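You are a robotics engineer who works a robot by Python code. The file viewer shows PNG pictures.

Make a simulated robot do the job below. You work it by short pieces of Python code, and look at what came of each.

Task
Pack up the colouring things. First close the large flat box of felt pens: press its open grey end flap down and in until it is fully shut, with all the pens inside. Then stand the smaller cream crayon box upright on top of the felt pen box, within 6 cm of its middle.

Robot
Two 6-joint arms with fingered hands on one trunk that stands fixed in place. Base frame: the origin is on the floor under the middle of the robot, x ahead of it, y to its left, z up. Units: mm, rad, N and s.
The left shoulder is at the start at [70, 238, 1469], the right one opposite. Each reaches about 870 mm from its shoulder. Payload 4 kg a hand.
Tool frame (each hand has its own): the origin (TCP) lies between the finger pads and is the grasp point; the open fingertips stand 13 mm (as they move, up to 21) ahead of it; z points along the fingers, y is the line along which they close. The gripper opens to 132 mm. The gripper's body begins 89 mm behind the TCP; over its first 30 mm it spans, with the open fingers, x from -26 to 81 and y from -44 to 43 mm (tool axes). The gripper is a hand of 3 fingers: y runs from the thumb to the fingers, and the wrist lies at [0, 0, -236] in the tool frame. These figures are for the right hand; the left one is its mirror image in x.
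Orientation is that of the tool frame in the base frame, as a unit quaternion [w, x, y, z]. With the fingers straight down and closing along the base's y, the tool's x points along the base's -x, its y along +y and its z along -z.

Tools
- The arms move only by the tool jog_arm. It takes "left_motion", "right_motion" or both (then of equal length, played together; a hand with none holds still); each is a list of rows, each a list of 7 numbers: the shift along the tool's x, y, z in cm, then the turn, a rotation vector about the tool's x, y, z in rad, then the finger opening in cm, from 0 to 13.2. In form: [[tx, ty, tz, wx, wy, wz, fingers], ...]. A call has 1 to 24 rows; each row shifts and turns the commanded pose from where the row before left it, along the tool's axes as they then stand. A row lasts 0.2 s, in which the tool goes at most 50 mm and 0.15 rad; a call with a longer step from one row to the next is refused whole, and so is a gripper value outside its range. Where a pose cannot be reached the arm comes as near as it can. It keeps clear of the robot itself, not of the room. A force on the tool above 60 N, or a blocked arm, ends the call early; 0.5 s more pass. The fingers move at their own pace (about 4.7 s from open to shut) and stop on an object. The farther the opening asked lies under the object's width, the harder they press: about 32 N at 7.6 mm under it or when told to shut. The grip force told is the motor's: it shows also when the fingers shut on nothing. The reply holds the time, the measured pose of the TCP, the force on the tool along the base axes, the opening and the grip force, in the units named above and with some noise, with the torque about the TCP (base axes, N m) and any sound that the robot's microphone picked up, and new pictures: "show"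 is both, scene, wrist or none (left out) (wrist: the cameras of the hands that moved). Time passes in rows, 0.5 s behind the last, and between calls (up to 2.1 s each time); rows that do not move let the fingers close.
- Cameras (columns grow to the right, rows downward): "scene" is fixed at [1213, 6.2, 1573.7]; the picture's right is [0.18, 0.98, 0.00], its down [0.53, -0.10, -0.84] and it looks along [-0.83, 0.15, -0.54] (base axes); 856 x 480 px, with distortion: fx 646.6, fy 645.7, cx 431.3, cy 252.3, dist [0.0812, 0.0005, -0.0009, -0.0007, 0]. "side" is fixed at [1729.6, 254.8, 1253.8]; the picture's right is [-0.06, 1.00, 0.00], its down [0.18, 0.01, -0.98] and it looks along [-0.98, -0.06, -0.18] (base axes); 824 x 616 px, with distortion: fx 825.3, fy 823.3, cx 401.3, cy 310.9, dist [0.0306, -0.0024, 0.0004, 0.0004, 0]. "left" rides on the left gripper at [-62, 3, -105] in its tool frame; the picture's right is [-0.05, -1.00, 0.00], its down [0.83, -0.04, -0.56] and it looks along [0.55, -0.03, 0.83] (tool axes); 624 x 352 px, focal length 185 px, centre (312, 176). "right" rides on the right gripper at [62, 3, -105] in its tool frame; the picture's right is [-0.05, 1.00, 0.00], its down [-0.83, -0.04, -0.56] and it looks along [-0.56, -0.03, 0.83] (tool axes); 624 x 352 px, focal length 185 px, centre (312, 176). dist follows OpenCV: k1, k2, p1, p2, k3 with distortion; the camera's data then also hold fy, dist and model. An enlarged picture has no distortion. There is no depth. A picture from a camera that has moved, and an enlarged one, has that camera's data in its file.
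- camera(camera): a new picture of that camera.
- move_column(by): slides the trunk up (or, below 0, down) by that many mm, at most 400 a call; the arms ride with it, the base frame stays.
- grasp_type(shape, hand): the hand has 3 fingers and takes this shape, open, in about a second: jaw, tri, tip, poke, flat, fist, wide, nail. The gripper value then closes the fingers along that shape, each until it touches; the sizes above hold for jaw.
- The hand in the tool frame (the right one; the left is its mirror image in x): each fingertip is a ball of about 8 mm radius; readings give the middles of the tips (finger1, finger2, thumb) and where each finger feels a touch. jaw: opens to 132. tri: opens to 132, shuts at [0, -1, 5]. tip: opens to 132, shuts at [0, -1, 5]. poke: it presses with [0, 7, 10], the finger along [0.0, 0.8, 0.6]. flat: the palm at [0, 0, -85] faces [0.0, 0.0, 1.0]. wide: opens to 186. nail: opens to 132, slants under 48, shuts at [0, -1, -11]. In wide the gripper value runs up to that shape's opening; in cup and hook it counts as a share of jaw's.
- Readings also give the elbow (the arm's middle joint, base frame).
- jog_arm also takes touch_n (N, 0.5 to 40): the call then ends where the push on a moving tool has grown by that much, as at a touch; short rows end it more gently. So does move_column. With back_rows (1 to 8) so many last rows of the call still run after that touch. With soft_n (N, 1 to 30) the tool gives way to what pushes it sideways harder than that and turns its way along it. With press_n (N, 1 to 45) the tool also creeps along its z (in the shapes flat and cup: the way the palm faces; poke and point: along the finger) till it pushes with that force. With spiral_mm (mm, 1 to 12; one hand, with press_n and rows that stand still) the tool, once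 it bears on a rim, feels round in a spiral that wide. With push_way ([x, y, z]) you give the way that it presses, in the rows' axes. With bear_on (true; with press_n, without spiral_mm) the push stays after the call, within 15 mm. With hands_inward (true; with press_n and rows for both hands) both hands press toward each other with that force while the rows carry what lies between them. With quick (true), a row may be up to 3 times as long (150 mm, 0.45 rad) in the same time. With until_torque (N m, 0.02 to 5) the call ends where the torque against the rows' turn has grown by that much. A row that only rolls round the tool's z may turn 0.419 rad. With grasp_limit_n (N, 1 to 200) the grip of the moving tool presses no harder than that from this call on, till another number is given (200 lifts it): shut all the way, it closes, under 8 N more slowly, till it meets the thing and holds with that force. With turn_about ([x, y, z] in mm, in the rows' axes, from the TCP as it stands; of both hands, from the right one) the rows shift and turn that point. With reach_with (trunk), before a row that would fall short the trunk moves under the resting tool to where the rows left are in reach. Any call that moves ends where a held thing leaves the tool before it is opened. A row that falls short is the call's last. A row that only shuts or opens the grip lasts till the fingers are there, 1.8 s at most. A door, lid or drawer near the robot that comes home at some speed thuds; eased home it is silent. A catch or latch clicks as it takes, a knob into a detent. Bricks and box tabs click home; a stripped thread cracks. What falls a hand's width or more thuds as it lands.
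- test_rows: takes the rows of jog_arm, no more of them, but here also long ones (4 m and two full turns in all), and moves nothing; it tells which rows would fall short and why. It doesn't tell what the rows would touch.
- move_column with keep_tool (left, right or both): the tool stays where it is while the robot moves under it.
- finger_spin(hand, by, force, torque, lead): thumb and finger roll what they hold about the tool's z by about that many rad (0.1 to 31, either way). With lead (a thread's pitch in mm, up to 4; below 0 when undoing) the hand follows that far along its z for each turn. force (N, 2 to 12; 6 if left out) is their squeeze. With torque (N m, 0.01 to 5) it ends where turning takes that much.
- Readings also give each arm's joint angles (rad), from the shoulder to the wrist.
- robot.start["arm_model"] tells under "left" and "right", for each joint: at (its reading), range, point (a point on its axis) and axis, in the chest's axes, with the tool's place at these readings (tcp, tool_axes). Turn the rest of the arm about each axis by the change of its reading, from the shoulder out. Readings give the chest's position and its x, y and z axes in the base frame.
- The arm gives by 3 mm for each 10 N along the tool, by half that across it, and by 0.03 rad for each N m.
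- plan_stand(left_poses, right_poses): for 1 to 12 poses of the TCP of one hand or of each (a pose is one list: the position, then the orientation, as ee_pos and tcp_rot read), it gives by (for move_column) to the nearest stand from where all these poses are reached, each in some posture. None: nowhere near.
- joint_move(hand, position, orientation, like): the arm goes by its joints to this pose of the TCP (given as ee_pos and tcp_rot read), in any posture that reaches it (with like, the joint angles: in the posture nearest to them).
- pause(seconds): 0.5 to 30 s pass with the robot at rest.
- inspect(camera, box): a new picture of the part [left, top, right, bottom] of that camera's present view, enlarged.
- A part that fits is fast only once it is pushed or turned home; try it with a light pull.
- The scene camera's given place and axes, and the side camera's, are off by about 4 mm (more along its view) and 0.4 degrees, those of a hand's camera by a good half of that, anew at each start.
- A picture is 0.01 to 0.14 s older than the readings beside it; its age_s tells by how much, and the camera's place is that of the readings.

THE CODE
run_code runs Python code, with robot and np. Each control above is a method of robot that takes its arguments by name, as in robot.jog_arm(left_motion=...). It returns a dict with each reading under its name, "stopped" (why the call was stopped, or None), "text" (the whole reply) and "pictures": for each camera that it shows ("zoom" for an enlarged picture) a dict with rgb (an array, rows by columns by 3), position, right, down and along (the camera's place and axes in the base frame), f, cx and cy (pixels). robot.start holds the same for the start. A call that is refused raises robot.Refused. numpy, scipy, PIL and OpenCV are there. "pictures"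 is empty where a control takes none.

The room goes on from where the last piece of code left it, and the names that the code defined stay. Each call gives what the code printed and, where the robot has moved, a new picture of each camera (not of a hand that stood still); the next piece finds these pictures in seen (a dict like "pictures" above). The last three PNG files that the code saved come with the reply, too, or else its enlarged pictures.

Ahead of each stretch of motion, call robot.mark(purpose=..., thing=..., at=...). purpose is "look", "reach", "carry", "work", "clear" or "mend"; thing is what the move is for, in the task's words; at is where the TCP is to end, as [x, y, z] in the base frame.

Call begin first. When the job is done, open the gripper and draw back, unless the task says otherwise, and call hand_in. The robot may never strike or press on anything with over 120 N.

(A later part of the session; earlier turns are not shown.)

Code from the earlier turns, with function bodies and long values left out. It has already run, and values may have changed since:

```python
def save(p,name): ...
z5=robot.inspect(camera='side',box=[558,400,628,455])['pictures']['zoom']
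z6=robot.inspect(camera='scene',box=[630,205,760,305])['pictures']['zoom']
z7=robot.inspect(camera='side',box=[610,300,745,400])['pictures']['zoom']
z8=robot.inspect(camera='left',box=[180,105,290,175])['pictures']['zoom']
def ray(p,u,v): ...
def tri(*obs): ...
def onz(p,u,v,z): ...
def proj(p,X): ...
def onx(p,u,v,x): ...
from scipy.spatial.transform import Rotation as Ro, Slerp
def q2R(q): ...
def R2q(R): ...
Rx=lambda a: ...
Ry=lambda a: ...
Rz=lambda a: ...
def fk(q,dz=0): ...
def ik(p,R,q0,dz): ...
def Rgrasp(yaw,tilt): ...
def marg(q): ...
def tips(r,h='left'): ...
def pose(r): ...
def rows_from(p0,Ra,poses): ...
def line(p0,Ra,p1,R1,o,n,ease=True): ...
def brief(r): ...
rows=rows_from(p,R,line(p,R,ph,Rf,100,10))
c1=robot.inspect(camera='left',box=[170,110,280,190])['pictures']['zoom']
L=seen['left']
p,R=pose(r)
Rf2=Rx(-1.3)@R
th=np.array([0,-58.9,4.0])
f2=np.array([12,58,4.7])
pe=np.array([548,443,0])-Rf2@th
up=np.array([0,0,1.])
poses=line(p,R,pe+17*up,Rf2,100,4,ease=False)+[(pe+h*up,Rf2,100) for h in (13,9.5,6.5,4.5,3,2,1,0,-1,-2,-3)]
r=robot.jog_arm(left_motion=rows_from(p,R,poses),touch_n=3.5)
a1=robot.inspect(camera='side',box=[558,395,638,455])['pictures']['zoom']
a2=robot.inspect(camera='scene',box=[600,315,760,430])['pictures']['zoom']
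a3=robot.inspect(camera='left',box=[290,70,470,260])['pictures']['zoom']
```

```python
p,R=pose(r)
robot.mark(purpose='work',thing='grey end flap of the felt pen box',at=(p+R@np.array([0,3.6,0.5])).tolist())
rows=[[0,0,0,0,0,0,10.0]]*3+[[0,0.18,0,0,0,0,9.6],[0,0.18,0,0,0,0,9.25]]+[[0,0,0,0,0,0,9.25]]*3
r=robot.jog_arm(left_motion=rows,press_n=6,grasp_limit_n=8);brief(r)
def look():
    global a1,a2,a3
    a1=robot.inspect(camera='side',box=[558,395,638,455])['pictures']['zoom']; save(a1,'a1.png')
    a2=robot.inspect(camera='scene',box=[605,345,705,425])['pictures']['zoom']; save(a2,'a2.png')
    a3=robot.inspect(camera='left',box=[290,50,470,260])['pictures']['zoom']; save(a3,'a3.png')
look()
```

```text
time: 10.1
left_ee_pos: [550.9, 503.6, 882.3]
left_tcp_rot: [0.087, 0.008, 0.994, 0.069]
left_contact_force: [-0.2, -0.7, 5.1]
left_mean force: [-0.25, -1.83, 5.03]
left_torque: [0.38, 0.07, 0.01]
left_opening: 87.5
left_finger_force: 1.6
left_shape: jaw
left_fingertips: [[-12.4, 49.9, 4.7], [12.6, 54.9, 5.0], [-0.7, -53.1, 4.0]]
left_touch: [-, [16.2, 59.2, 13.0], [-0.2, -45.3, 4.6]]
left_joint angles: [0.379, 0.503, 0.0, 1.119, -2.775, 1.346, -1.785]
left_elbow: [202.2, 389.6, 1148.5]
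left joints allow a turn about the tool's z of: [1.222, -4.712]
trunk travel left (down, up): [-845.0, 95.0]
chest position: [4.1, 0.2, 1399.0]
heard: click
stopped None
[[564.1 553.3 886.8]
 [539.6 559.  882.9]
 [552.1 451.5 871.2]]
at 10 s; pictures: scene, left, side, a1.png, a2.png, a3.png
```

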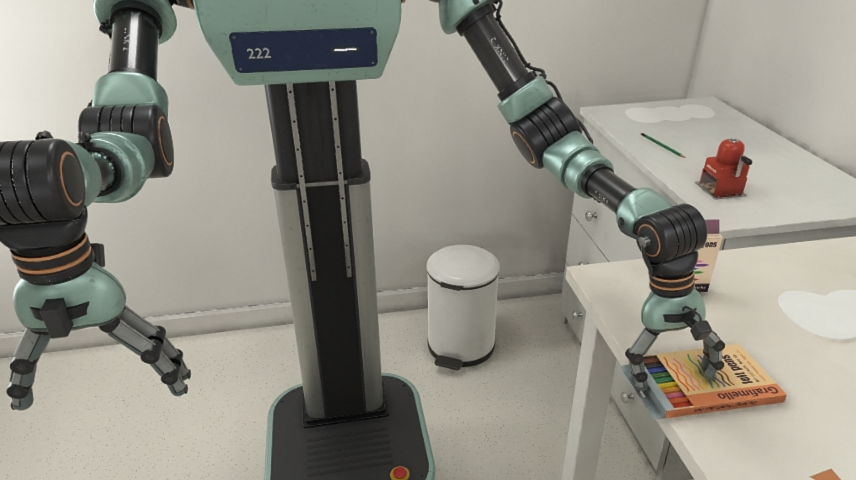

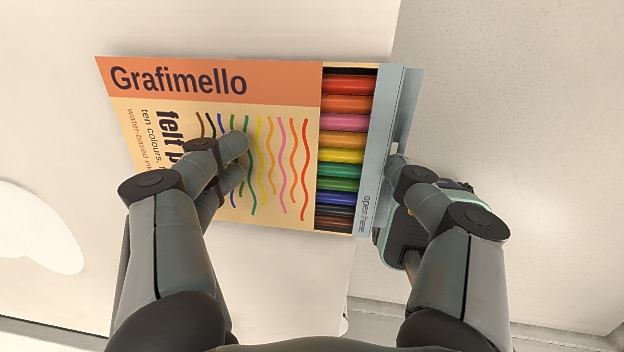

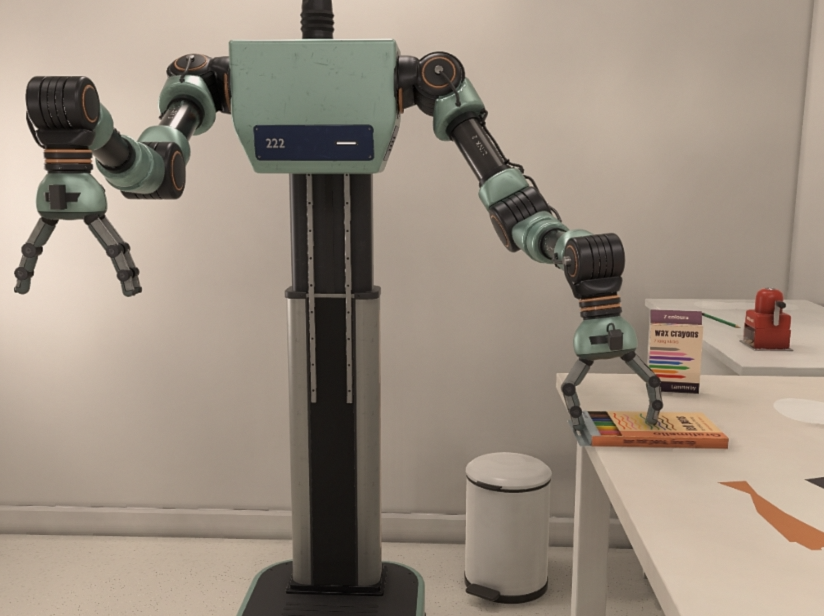

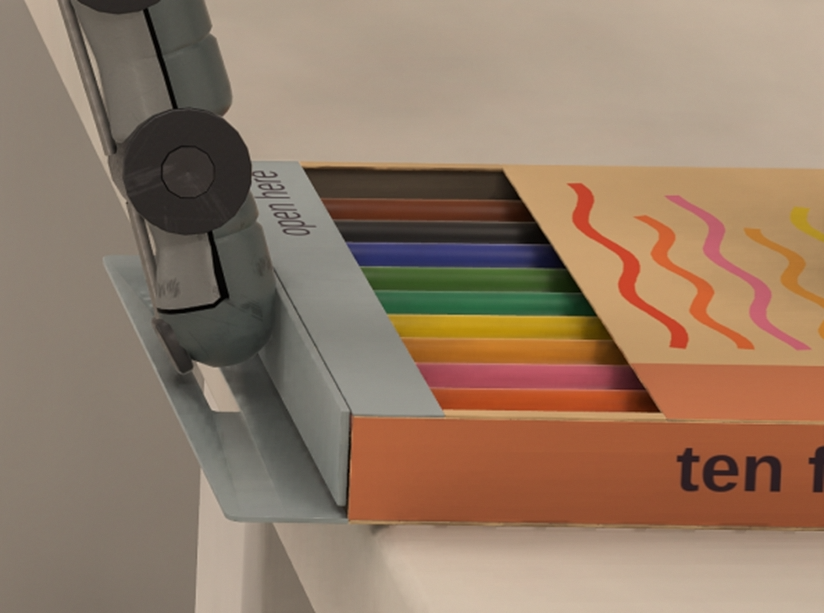

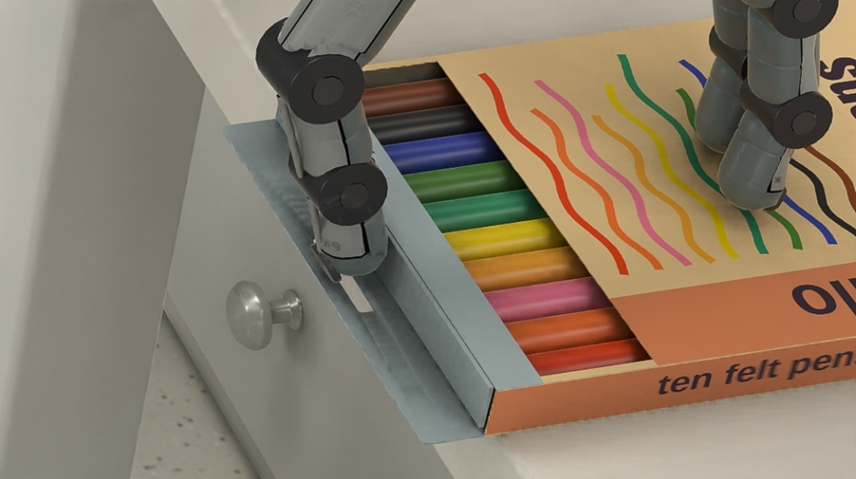

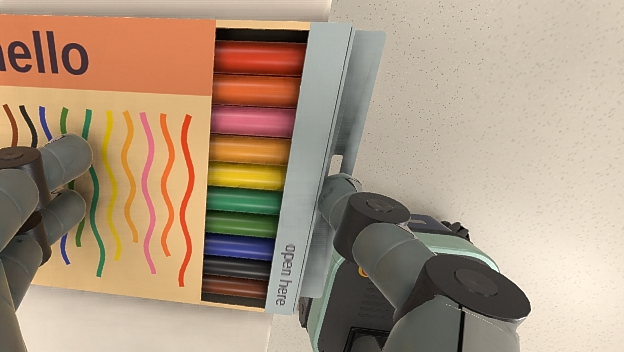

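```python
p,R=pose(r)
pl=p+np.array([-6,-4,38])
robot.mark(purpose='clear',thing='felt pen box',at=pl.tolist())
poses=[(p+np.array([0,-0.5,3]),R,92.5),(p+np.array([0,-2.5,9]),R,92.5),(p+np.array([-2,-4,22]),R,92.5),(pl,R,92.5)]
r=robot.jog_arm(left_motion=rows_from(p,R,poses));brief(r)
look()
```

```text
time: 11.3
left_ee_pos: [543.5, 501.1, 914.6]
left_tcp_rot: [0.085, 0.006, 0.994, 0.064]
left_contact_force: [-0.4, 0.6, -0.2]
left_torque: [0.0, -0.03, -0.02]
left_opening: 91.0
left_finger_force: 0.1
left_shape: jaw
left_fingertips: [[-12.3, 54.6, 5.2], [12.6, 54.2, 4.3], [-0.3, -54.7, 4.0]]
left_joint angles: [0.344, 0.548, 0.0, 1.253, -2.723, 1.449, -1.745]
left_elbow: [191.4, 406.0, 1150.3]
left joints allow a turn about the tool's z of: [1.222, -4.712]
trunk travel left (down, up): [-845.0, 95.0]
chest position: [3.8, 1.1, 1398.9]
stopped in row 4 (left hand): the held thing left the tool; the commanded pose is now the measured one
stopped stopped in row 4 (left hand): the held thing left the tool; the commanded pose is now the measured one
[[556.6 555.6 918.6]
 [531.9 555.7 915.2]
 [544.4 447.4 903.7]]
at 11 s; pictures: scene, left, side, a1.png, a2.png, a3.png
```

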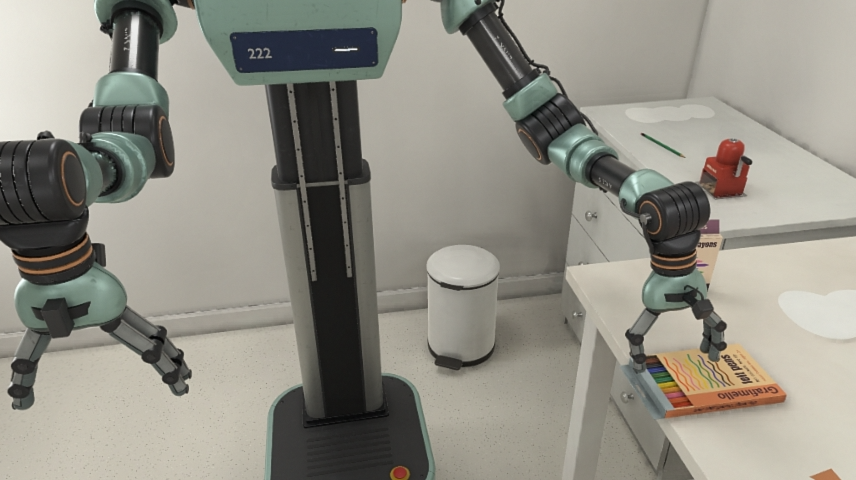

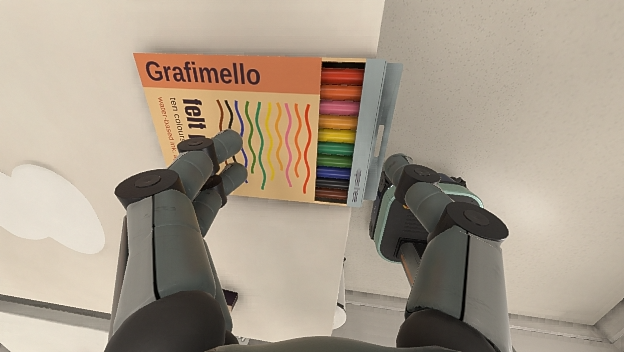

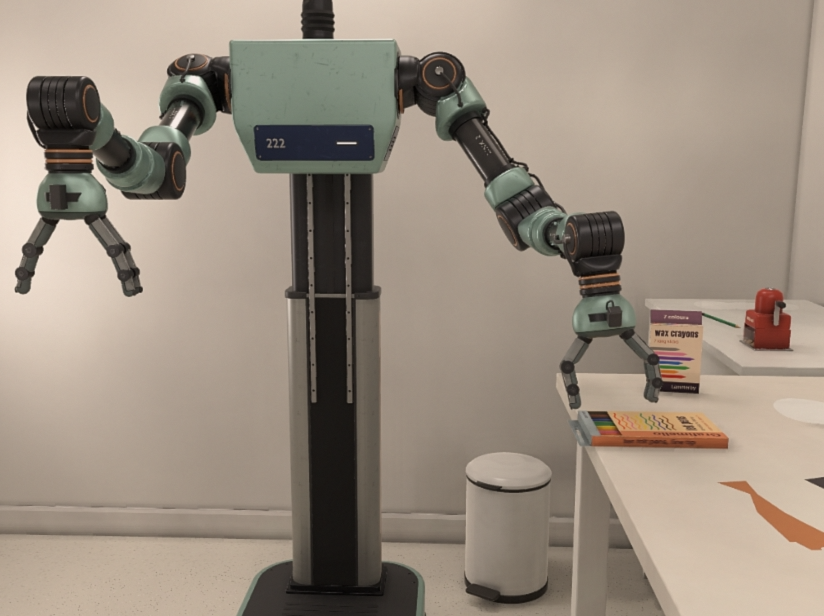

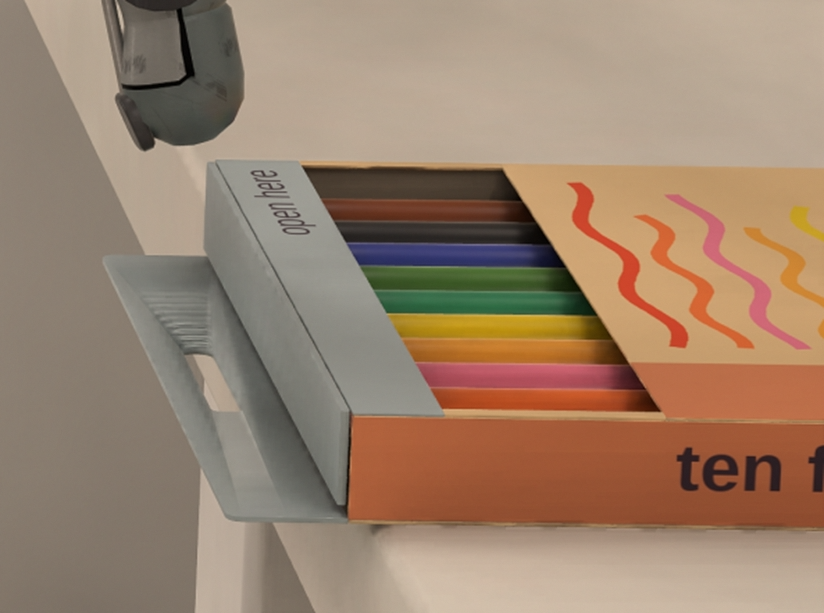

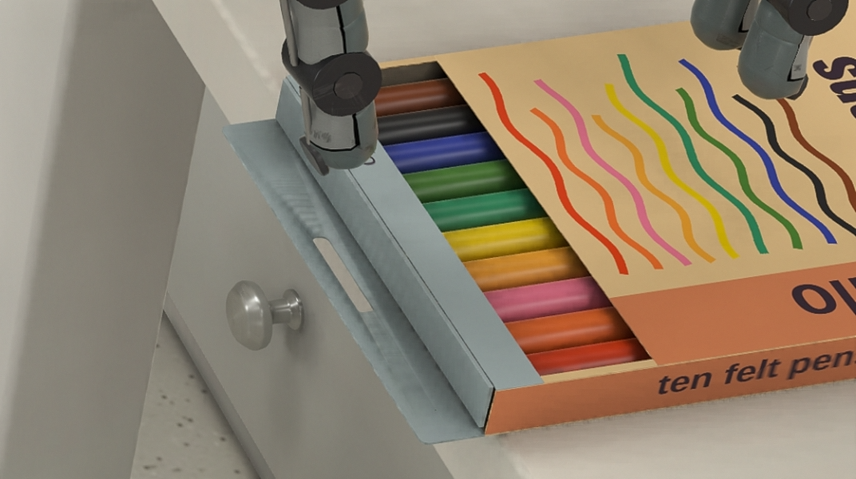

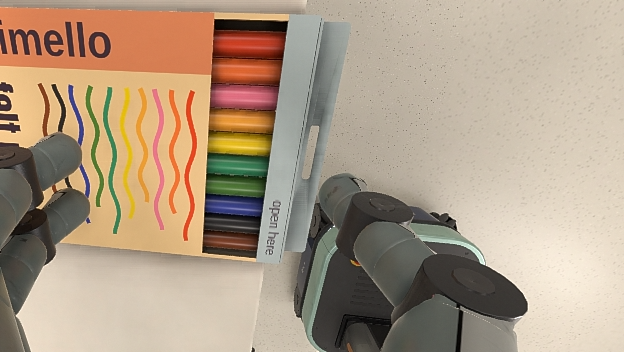

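```python
save(c1,'c1.png')
yaw=9.0;tilt=56
u=np.array([np.sin(np.radians(yaw)),np.cos(np.radians(yaw)),0]);n=np.array([u[1],-u[0],0])
FL=np.array([318.5,606.5,861.0])
Rg=Rgrasp(yaw,tilt)
pg=FL+23*u-6*n+60*up-4.5*Rg[:,2]
ppre=pg-70*Rg[:,2]
print(pg,ppre)
p,R=pose(r)
def bez(P,t):
    P=[np.array(x,float) for x in P]
    while len(P)>1: P=[a+(b-a)*t for a,b in zip(P,P[1:])]
    return P[0]
def check(poses,q,dz=-70):
    for pp,RR,o in poses:
        q,e=ik(pp,RR,q,dz);print(pp,np.round(q,2).tolist(),round(e,1),round(marg(q),2),'fingers',pp+RR@[0,o/2+8,4])
N=18
s=0.5-0.5*np.cos(np.pi*np.arange(1,N+1)/N)
# pointing direction and roll are blended apart: the outward lean comes late
poses=[]
z0,z1_=R[:,2],Rg[:,2]
def align(a,b):
    v=np.cross(a,b);sn=np.linalg.norm(v)
    return np.eye(3) if sn<1e-9 else Ro.from_rotvec(v/sn*np.arctan2(sn,a@b)).as_matrix()
roll=Ro.from_matrix((align(z0,z1_)@R).T@Rg).as_rotvec()[2]
for t in s:
    zz=z0+(z1_-z0)*t**1.4;zz/=np.linalg.norm(zz)
    poses.append((bez([p,p+[-50,10,60],ppre+[25,-25,25],ppre],t),align(z0,zz)@R@Rz(np.degrees(roll*t)),50))
check(poses,r['left_joint angles'])
check(line(ppre,Rg,pg,Rg,50,4,False),[-0.6,1.2,0,1.9,-2.7,1.2,0.4])
rows=rows_from(p,R,poses);print(np.linalg.norm(np.array(rows)[:,3:6],axis=1).max(),np.linalg.norm(np.array(rows)[:,:3],axis=1).max())
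print(robot.test_rows(left_motion=rows+[[0,0,3.5,0,0,0,5]]*2)['text'])
```

```text
[315.8 627.7 924.7] [309.7 589.  982.8]
[542.3 501.3 916. ] [0.35, 0.54, 0.0, 1.24, -2.73, 1.45, -1.74] 0.0 0.13 fingers [542.7 534.6 916.2]
[538.7 502.1 920. ] [0.34, 0.55, 0.0, 1.27, -2.72, 1.46, -1.7] 0.0 0.14 fingers [538.  535.4 920.2]
[532.1 503.7 926.3] [0.31, 0.57, 0.0, 1.31, -2.71, 1.48, -1.63] 0.0 0.16 fingers [529.7 536.8 926.4]
[521.9 506.3 934.5] [0.27, 0.6, 0.0, 1.38, -2.69, 1.5, -1.53] 0.0 0.18 fingers [517.2 539.2 934.6]
[507.7 510.2 944. ] [0.22, 0.65, 0.0, 1.46, -2.66, 1.52, -1.41] 0.0 0.2 fingers [500.2 542.6 944.2]
[489.4 515.5 954.1] [0.15, 0.71, 0.0, 1.55, -2.62, 1.54, -1.26] 0.0 0.24 fingers [478.7 547.  954.4]
[467.5 522.4 964. ] [0.06, 0.79, 0.0, 1.64, -2.58, 1.54, -1.08] 0.0 0.28 fingers [453.3 552.5 964.4]
[442.9 530.5 973. ] [-0.04, 0.89, 0.0, 1.74, -2.52, 1.52, -0.87] 0.0 0.34 fingers [425.3 558.7 973.6]
[417.2 539.4 980.6] [-0.18, 1.03, 0.0, 1.82, -2.46, 1.46, -0.63] 0.0 0.4 fingers [396.3 565.3 981.3]
[392.1 548.7 986.2] [-0.34, 1.21, 0.0, 1.9, -2.39, 1.36, -0.36] 0.0 0.47 fingers [368.2 571.8 986.8]
[369.1 557.8 989.7] [-0.62, 1.57, 0.0, 1.96, -2.29, 1.11, 0.06] 1.3 0.53 fingers [342.7 578.  990. ]
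[349.7 566.1 991.1] [-0.66, 1.57, 0.0, 1.98, -2.35, 1.15, 0.23] 10.7 0.49 fingers [321.3 583.4 991. ]
[334.5 573.3 990.8] [-0.69, 1.57, 0.0, 1.99, -2.41, 1.19, 0.37] 16.1 0.45 fingers [304.5 587.8 990. ]
[323.5 579.2 989.2] [-0.73, 1.57, 0.0, 2.0, -2.46, 1.21, 0.5] 18.2 0.4 fingers [292.6 591.2 987.7]
[316.4 583.6 987. ] [-0.75, 1.57, 0.0, 2.01, -2.5, 1.23, 0.6] 17.9 0.37 fingers [284.8 593.6 984.8]
[312.3 586.7 984.9] [-0.77, 1.57, 0.0, 2.01, -2.52, 1.24, 0.67] 16.6 0.34 fingers [280.3 595.2 982.1]
[310.2 588.4 983.3] [-0.78, 1.57, 0.0, 2.01, -2.54, 1.24, 0.72] 15.3 0.32 fingers [278.1 596.1 980.1]
[309.7 589.  982.8] [-0.79, 1.57, 0.0, 2.01, -2.54, 1.24, 0.73] 14.7 0.32 fingers [277.4 596.4 979.4]
[311.2 598.7 968.3] [-0.82, 1.57, 0.0, 1.97, -2.56, 1.18, 0.73] 8.4 0.31 fingers [278.9 606.  964.9]
[312.7 608.3 953.7] [-0.85, 1.57, 0.0, 1.93, -2.57, 1.11, 0.73] 1.3 0.29 fingers [280.5 615.7 950.4]
[314.2 618.  939.2] [-0.68, 1.32, 0.0, 1.87, -2.66, 1.2, 0.48] 0.0 0.2 fingers [282.  625.4 935.9]
[315.8 627.7 924.7] [-0.61, 1.2, 0.0, 1.8, -2.71, 1.2, 0.36] 0.0 0.15 fingers [283.5 635.  921.4]
0.1279952224898443 2.8235459636861466
left hand would fall short: row 11, 12, 13, 14, 16 (row 11: the arm can't take that pose from this posture; short by 5.0 mm and 0.017 rad; another posture of the arm reaches the last pose; with reach_with the robot looks for a place from which the rows are in reach)
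left fingertips at the last pose, as now bent (base frame): [[266.0, 650.0, 926.0], [262.0, 629.0, 914.0], [372.0, 621.0, 921.0]]
at 11 s; pictures: scene, side, c1.png
```

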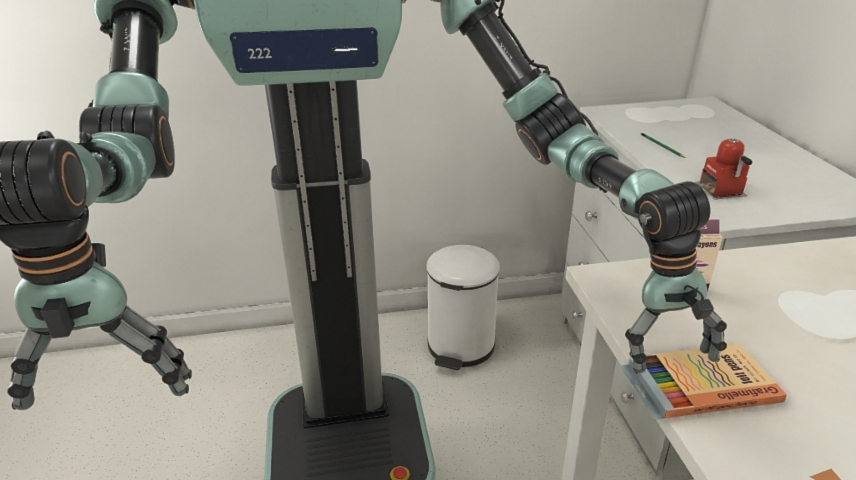

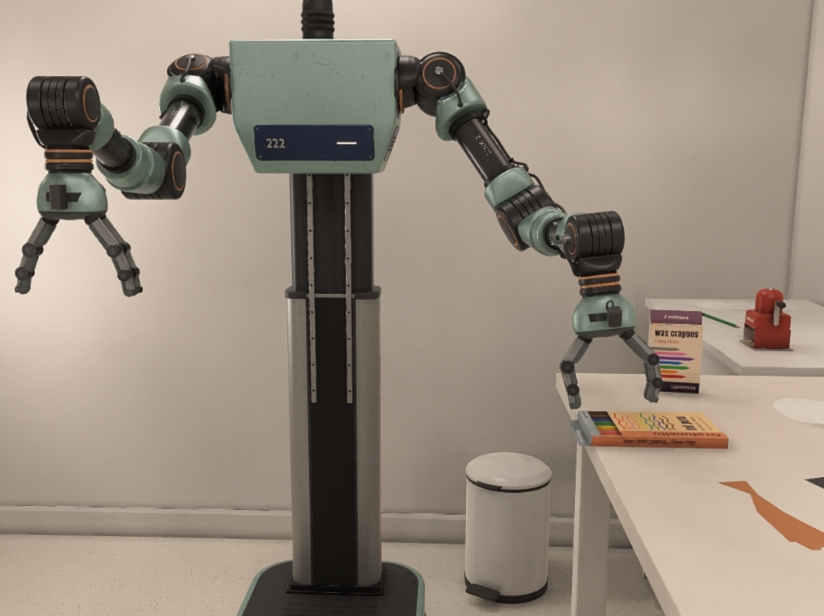

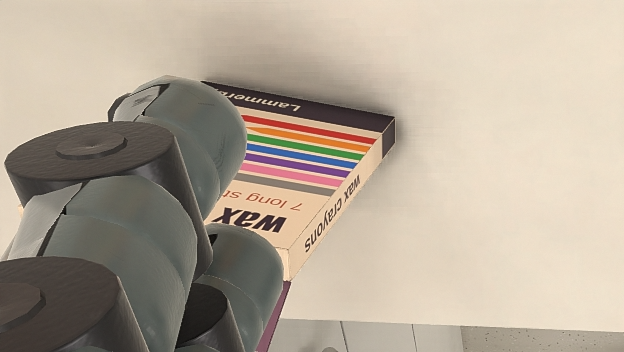

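```python
print(tri((c1,396,117),(z6,277,418),(z7,232,555)),onz(c1,396,117,861),onz(z8,403,102,861),onz(z8,214,64,861),onz(c1,203,81,861))
print(onz(c1,289,250,977.5),onz(z8,316,210,977.5),onz(c1,291,282,977.5),onz(z8,317,240,977.5))
def blend(Ra,Rb,t,pw=1.0):
    z0,z1=Ra[:,2],Rb[:,2]
    roll=Ro.from_matrix((align(z0,z1)@Ra).T@Rb).as_rotvec()[2]
    zz=z0+(z1-z0)*t**pw;zz/=np.linalg.norm(zz)
    return align(z0,zz)@Ra@Rz(np.degrees(roll*t))
ppre=pg-55*u+5*up
poses=[(bez([p,p+[-60,0,35],ppre+[20,-40,5],ppre],t),blend(R,Rg,t,1.5),50) for t in s]
check(poses,r['left_joint angles'])
pp2=line(ppre,Rg,pg,Rg,50,4,False)
check(pp2,[-0.6,1.2,0,1.9,-2.7,1.2,0.4])
rows=rows_from(p,R,poses);print(np.linalg.norm(np.array(rows)[:,3:6],axis=1).max(),np.linalg.norm(np.array(rows)[:,:3],axis=1).max())
print(robot.test_rows(left_motion=rows_from(p,R,poses+pp2))['text'])
```

```text
(array([318.9, 605.2, 858.2]), array([1.3, 2.6, 1.6])) [318.8 603.6 861. ] [318.2 605.2 861. ] [331.5 688.2 861. ] [331.4 686.8 861. ]
[317.8 604.6 977.5] [317.8 605.8 977.5] [304.7 606.8 977.5] [305.8 607.5 977.5]
[542.1 501.1 915.4] [0.35, 0.54, 0.0, 1.24, -2.73, 1.44, -1.74] 0.0 0.13 fingers [542.5 534.3 915.7]
[537.8 501.2 917.6] [0.33, 0.55, 0.0, 1.27, -2.72, 1.45, -1.7] 0.0 0.14 fingers [537.2 534.4 917.8]
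[530.2 501.5 921. ] [0.3, 0.57, 0.0, 1.31, -2.71, 1.47, -1.63] 0.0 0.15 fingers [527.9 534.7 921. ]
[518.9 502.4 924.9] [0.26, 0.59, 0.0, 1.37, -2.69, 1.48, -1.53] 0.0 0.17 fingers [514.2 535.3 924.9]
[503.5 504.  928.9] [0.2, 0.63, 0.0, 1.45, -2.67, 1.49, -1.41] 0.0 0.19 fingers [496.  536.4 928.9]
[484.1 506.8 932.4] [0.12, 0.67, 0.0, 1.54, -2.65, 1.5, -1.26] 0.0 0.21 fingers [473.4 538.3 932.4]
[461.3 510.7 935.1] [0.03, 0.73, 0.0, 1.62, -2.62, 1.49, -1.08] 0.0 0.24 fingers [447.2 540.8 935.2]
[436.2 515.9 936.7] [-0.07, 0.8, 0.0, 1.71, -2.6, 1.47, -0.89] 0.0 0.26 fingers [418.7 544.1 936.9]
[410.3 522.2 937.2] [-0.18, 0.88, 0.0, 1.79, -2.59, 1.44, -0.68] 0.0 0.27 fingers [389.5 548.1 937.5]
[385.4 529.5 936.8] [-0.3, 0.96, 0.0, 1.85, -2.59, 1.4, -0.47] 0.0 0.27 fingers [361.5 552.6 937.1]
[362.9 537.3 935.7] [-0.4, 1.04, 0.0, 1.9, -2.61, 1.36, -0.25] 0.0 0.26 fingers [336.5 557.5 935.9]
[344.1 545.2 934.4] [-0.49, 1.09, 0.0, 1.94, -2.63, 1.33, -0.06] 0.0 0.23 fingers [315.7 562.5 934.1]
[329.6 552.8 933. ] [-0.55, 1.13, 0.0, 1.96, -2.67, 1.32, 0.1] 0.0 0.19 fingers [299.7 567.3 932.2]
[319.4 559.7 931.8] [-0.59, 1.14, 0.0, 1.96, -2.71, 1.32, 0.23] 0.0 0.15 fingers [288.5 571.7 930.3]
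[313.  565.4 930.9] [-0.6, 1.13, 0.0, 1.96, -2.75, 1.34, 0.31] 0.0 0.11 fingers [281.3 575.4 928.6]
[309.3 569.8 930.2] [-0.6, 1.11, 0.0, 1.96, -2.79, 1.35, 0.36] 0.0 0.08 fingers [277.4 578.3 927.4]
[307.7 572.4 929.8] [-0.6, 1.1, 0.0, 1.96, -2.81, 1.36, 0.39] 0.0 0.06 fingers [275.5 580.1 926.7]
[307.2 573.3 929.7] [-0.6, 1.1, 0.0, 1.96, -2.81, 1.36, 0.39] 0.0 0.05 fingers [274.9 580.7 926.4]
[309.3 586.9 928.5] [-0.61, 1.13, 0.0, 1.92, -2.78, 1.32, 0.4] 0.0 0.08 fingers [277.1 594.3 925.2]
[311.5 600.5 927.2] [-0.61, 1.16, 0.0, 1.88, -2.76, 1.28, 0.39] 0.0 0.1 fingers [279.2 607.9 923.9]
[313.6 614.1 926. ] [-0.61, 1.18, 0.0, 1.84, -2.73, 1.24, 0.38] 0.0 0.13 fingers [281.4 621.5 922.7]
[315.8 627.7 924.7] [-0.61, 1.2, 0.0, 1.8, -2.71, 1.2, 0.36] 0.0 0.15 fingers [283.5 635.  921.4]
0.12810618428971554 2.663824724509769
every row is in reach
left fingertips at the last pose, as now bent (base frame): [[266.0, 650.0, 926.0], [262.0, 629.0, 914.0], [371.0, 621.0, 921.0]]
at 11 s; pictures: scene, side
```

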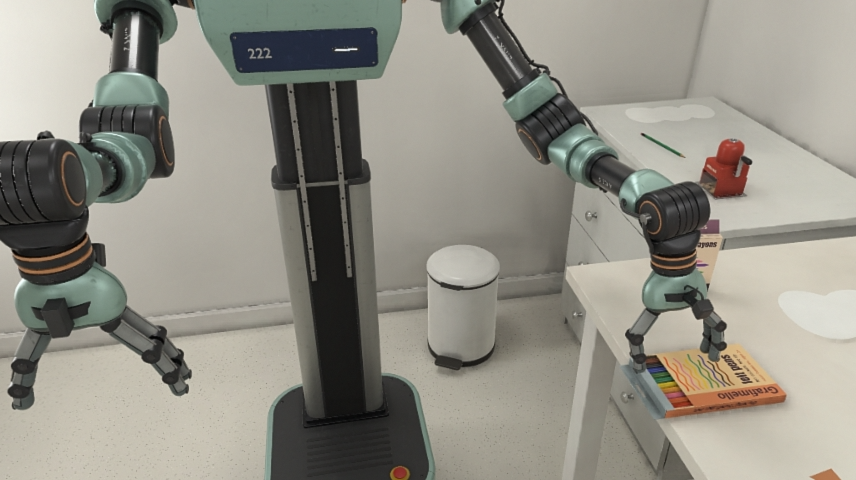

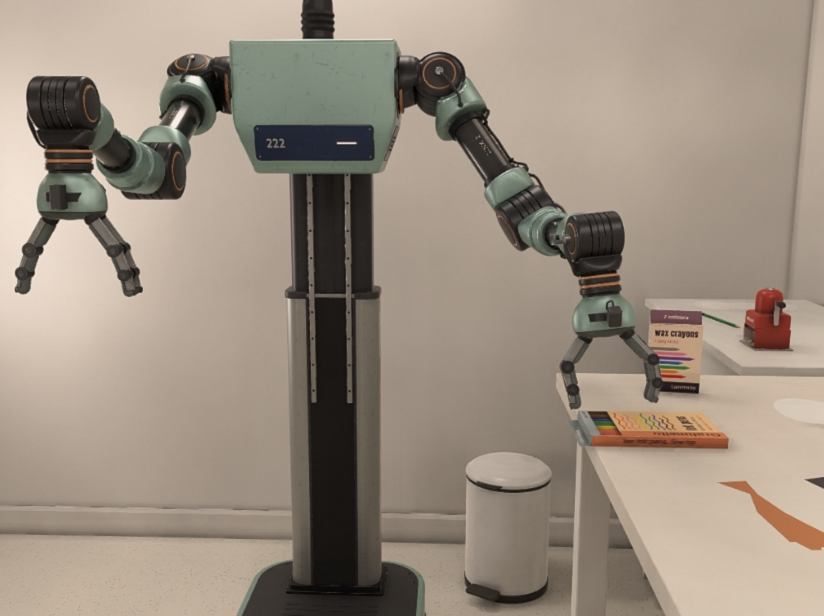

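```python
robot.mark(purpose='reach',thing='cream crayon box',at=pg.tolist())
r=robot.jog_arm(left_motion=rows);brief(r)
p,R=pose(r);print('err',p-ppre,np.degrees(Ro.from_matrix(R@Rg.T).as_rotvec()))
b1=robot.inspect(camera='side',box=[590,290,740,402])['pictures']['zoom']; save(b1,'b1.png')
b2=robot.inspect(camera='scene',box=[615,205,745,305])['pictures']['zoom']; save(b2,'b2.png')
b3=robot.inspect(camera='left',box=[200,20,420,220])['pictures']['zoom']; save(b3,'b3.png')
for t in tips(r): print(proj(b1,t),proj(b2,t),proj(b3,t))
```

```text
time: 15.3
left_ee_pos: [308.7, 573.3, 929.2]
left_tcp_rot: [0.221, -0.621, 0.729, 0.187]
left_contact_force: [-0.3, -0.1, 0.5]
left_torque: [-0.04, -0.02, -0.01]
left_opening: 49.8
left_finger_force: 0.1
left_shape: jaw
left_fingertips: [[-12.0, 33.2, 5.5], [11.7, 33.4, 5.0], [0.1, -34.5, 4.1]]
left_joint angles: [-0.621, 1.134, 0.0, 1.965, -2.794, 1.347, 0.424]
left_elbow: [13.7, 530.7, 1272.5]
left joints allow a turn about the tool's z of: [3.316, -2.618]
trunk travel left (down, up): [-845.0, 95.0]
chest position: [3.6, 2.7, 1398.8]
stopped None
[[278.  591.5 931.2]
 [274.6 571.7 918.5]
 [343.1 570.  925.8]]
err [ 1.5 -0.  -0.5] [-0.4 -0.  -0.2]
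[263.8 296.9] [293.1 207.3] [227.3 220.3]
[198.1 332. ] [236.2 235.2] [232.2 274.9]
[239.5 359.1] [317.1 316.8] [404.8 258.9]
at 15 s; pictures: scene, left, side, b1.png, b2.png, b3.png
```

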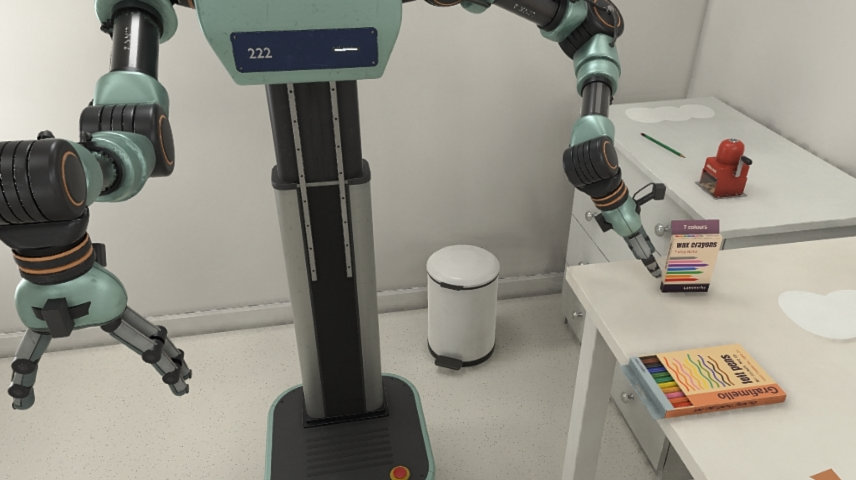

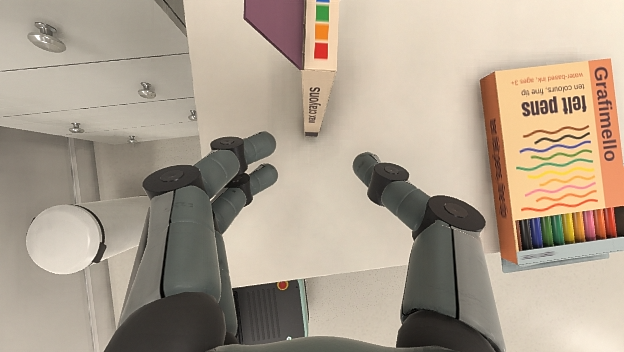

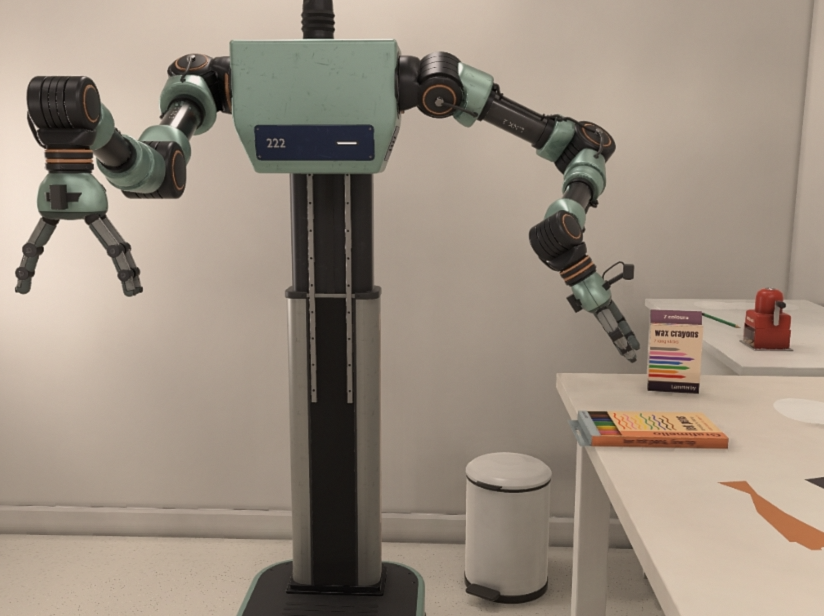

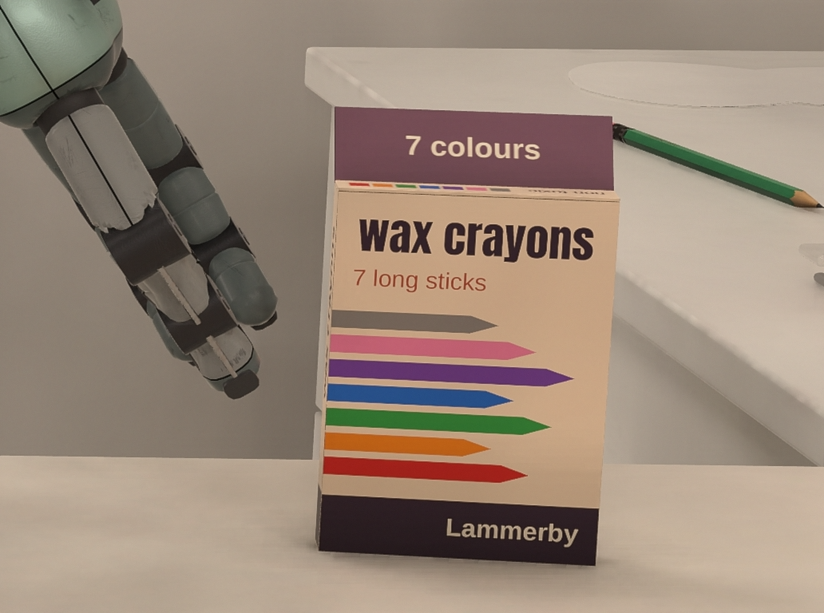

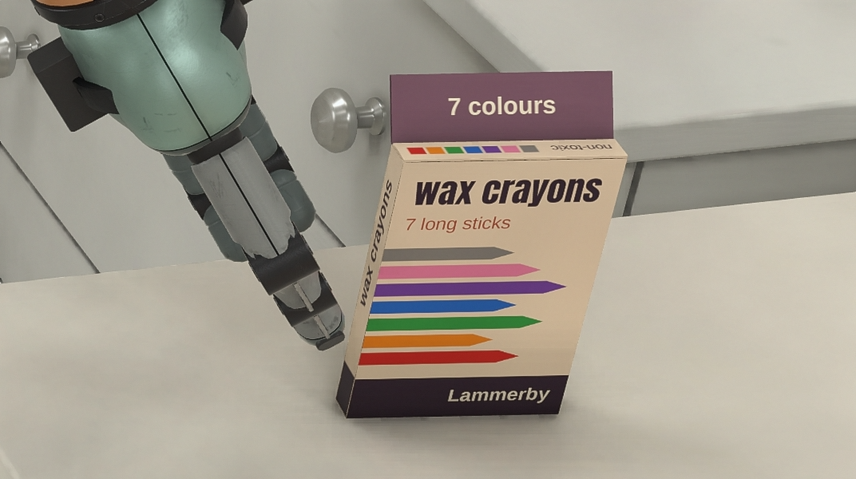

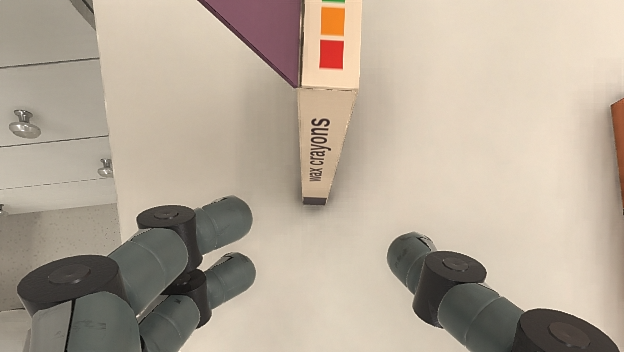

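```python
b4=robot.inspect(camera='left',box=[270,0,370,145])['pictures']['zoom']; save(b4,'b4.png')
for nm,uv,z in (('bot back',(302.5,204.5),861),('bot front',(325.5,205),861),('top back',(298,88),977.5),('top front',(358.5,89.5),977.5),('top back2',(301,0),977.5),('top front2',(362.5,0),977.5)):
    X=onz(b3,*uv,z);print(nm,X,R.T@(X-p))
for uv,t in zip(((230,218),(235,272),(410,256)),tips(r)):
    X=onz(b3,*uv,t[2]);print(R.T@(X-p),R.T@(t-p))
print(R.T@(b3['position']-p))
```

```text
bot back [307.1 609.2 861. ] [ 8.5  7.4 76.3]
bot front [320.5 607.5 861. ] [ 8.2 -6.  76.5]
top back [307.3 610.6 977.5] [-57.2   7.2 -20. ]
top front [321.  608.9 977.5] [-57.6  -6.5 -19.7]
top back2 [310.3 630.3 977.5] [-73.8   7.4  -8.9]
top front2 [324.3 629.  977.5] [-74.6  -6.6  -8.4]
[-12.7  32.3   6. ] [-12.   33.2   5.5]
[10.7 32.3  5.7] [11.7 33.4  5. ]
[ -0.9 -36.5   4.8] [  0.1 -34.5   4.1]
[ -63.1    3.6 -104.7]
at 15 s; pictures: b4.png
```

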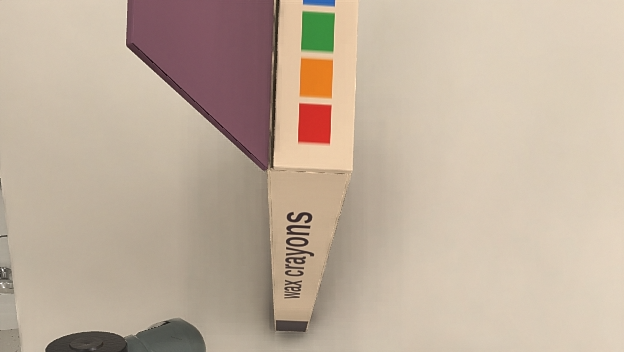

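```python
p,R=pose(r)
uu=np.cross(R[:,1],up);uu/=np.linalg.norm(uu)
d=55*uu-6*up; d=d-R[:,1]*(d@R[:,1])+1.4*R[:,1]
pg2=p+d;print(uu,pg2)
robot.mark(purpose='reach',thing='cream crayon box',at=pg2.tolist())
poses=line(p,R,pg2,R,34,6)
r=robot.jog_arm(left_motion=rows_from(p,R,poses),grasp_limit_n=7.5);brief(r)
p,R=pose(r);print('err',p-pg2)
b1=robot.inspect(camera='side',box=[590,260,770,402])['pictures']['zoom']; save(b1,'b1.png')
b3=robot.inspect(camera='left',box=[160,60,460,300])['pictures']['zoom']; save(b3,'b3.png')
```

```text
[ 0.2  1.  -0. ] [316.1 627.8 923.2]
time: 17.7
left_ee_pos: [316.9, 628.5, 923.3]
left_tcp_rot: [0.221, -0.621, 0.729, 0.187]
left_contact_force: [-0.8, -0.4, 0.1]
left_torque: [0.02, 0.02, 0.01]
left_opening: 33.1
left_finger_force: 0.0
left_shape: jaw
left_fingertips: [[-12.5, 25.9, 5.3], [12.1, 25.0, 6.4], [0.3, -26.5, 3.1]]
left_joint angles: [-0.634, 1.229, 0.0, 1.81, -2.698, 1.182, 0.398]
left_elbow: [31.3, 541.9, 1295.2]
left joints allow a turn about the tool's z of: [3.316, -2.618]
trunk travel left (down, up): [-845.0, 95.0]
chest position: [3.8, 2.9, 1398.8]
stopped None
[[293.5 645.8 925.8]
 [291.2 626.  911.2]
 [343.3 625.7 920.6]]
err [0.8 0.7 0.1]
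at 18 s; pictures: scene, left, side, b1.png, b3.png
```

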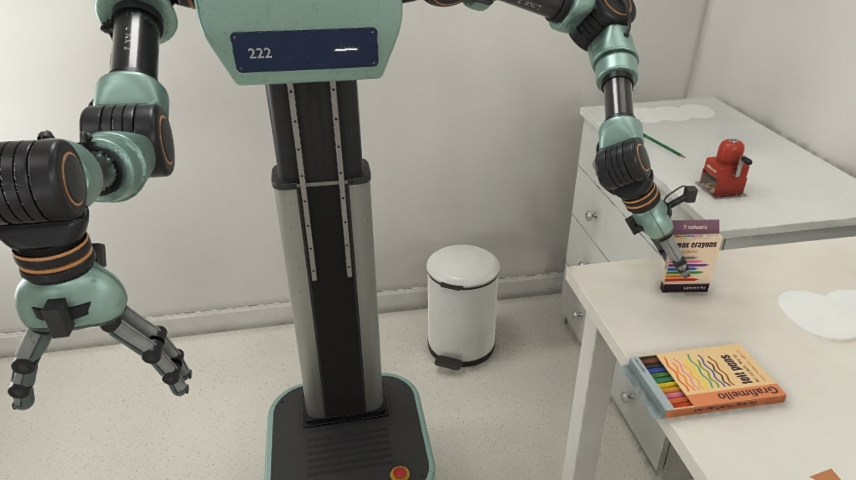

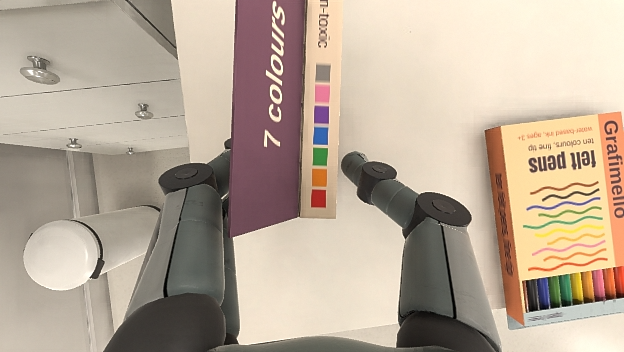

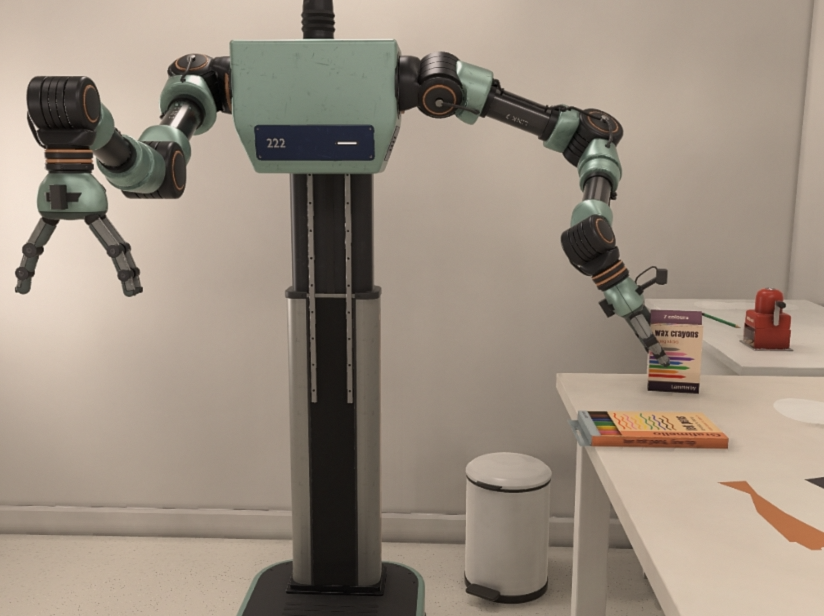

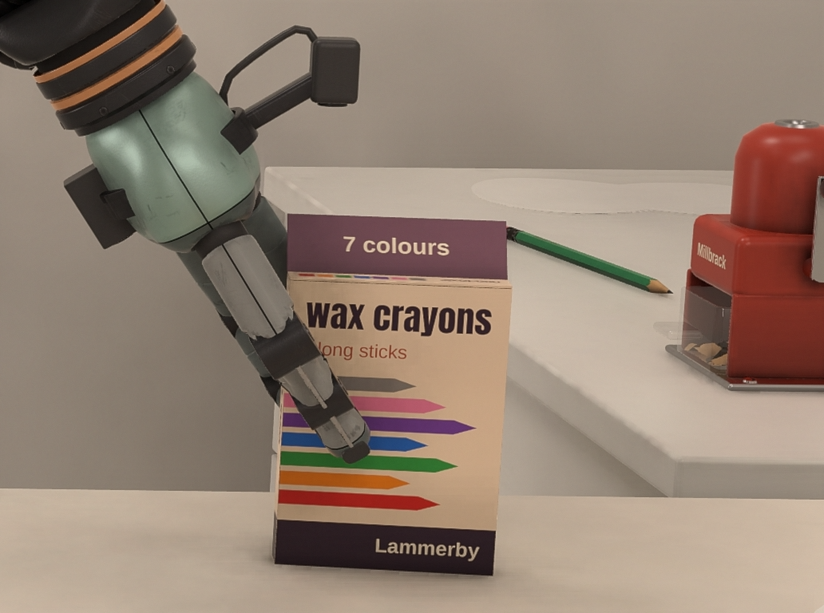

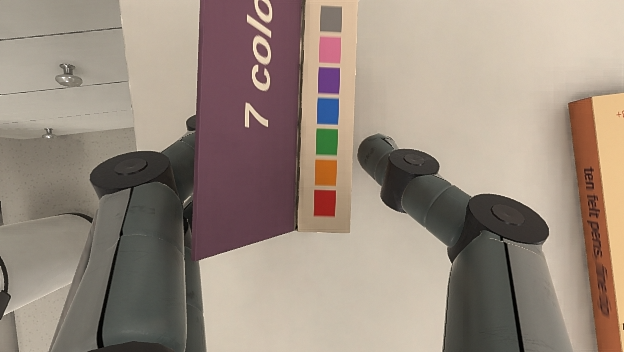

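```python
b3_before=b3
r=robot.jog_arm(left_motion=[[0,0,0,0,0,0,0.0],[0,0,0,0,0,0,0.0]],grasp_limit_n=7.5);brief(r)
b1=robot.inspect(camera='side',box=[590,260,770,402])['pictures']['zoom']; save(b1,'b1.png')
b3=robot.inspect(camera='left',box=[160,60,460,300])['pictures']['zoom']; save(b3,'b3.png')
b3_grip=b3; p_grip,R_grip=pose(r)
```

```text
time: 19.4
left_ee_pos: [315.1, 628.0, 924.0]
left_tcp_rot: [0.221, -0.621, 0.729, 0.187]
left_contact_force: [-0.8, 0.0, 0.4]
left_mean force: [-0.08, -0.06, -0.04]
left_torque: [-0.04, 0.0, -0.01]
left_opening: 8.5
left_finger_force: 7.4
left_shape: jaw
left_fingertips: [[-12.5, 11.9, 4.6], [12.2, 12.2, 5.2], [-0.3, -13.6, 3.7]]
left_touch: [[-12.1, 6.6, 5.1], [10.6, 6.5, 5.9], [0.3, -7.3, 4.7]]
left_joint angles: [-0.639, 1.236, 0.0, 1.812, -2.697, 1.18, 0.405]
left_elbow: [30.9, 537.4, 1298.4]
left joints allow a turn about the tool's z of: [3.316, -2.618]
trunk travel left (down, up): [-845.0, 95.0]
chest position: [3.8, 3.0, 1398.8]
stopped None
[[305.4 642.7 927.1]
 [301.9 622.8 912.9]
 [328.9 628.1 921.1]]
at 19 s; pictures: scene, left, side, b1.png, b3.png
```

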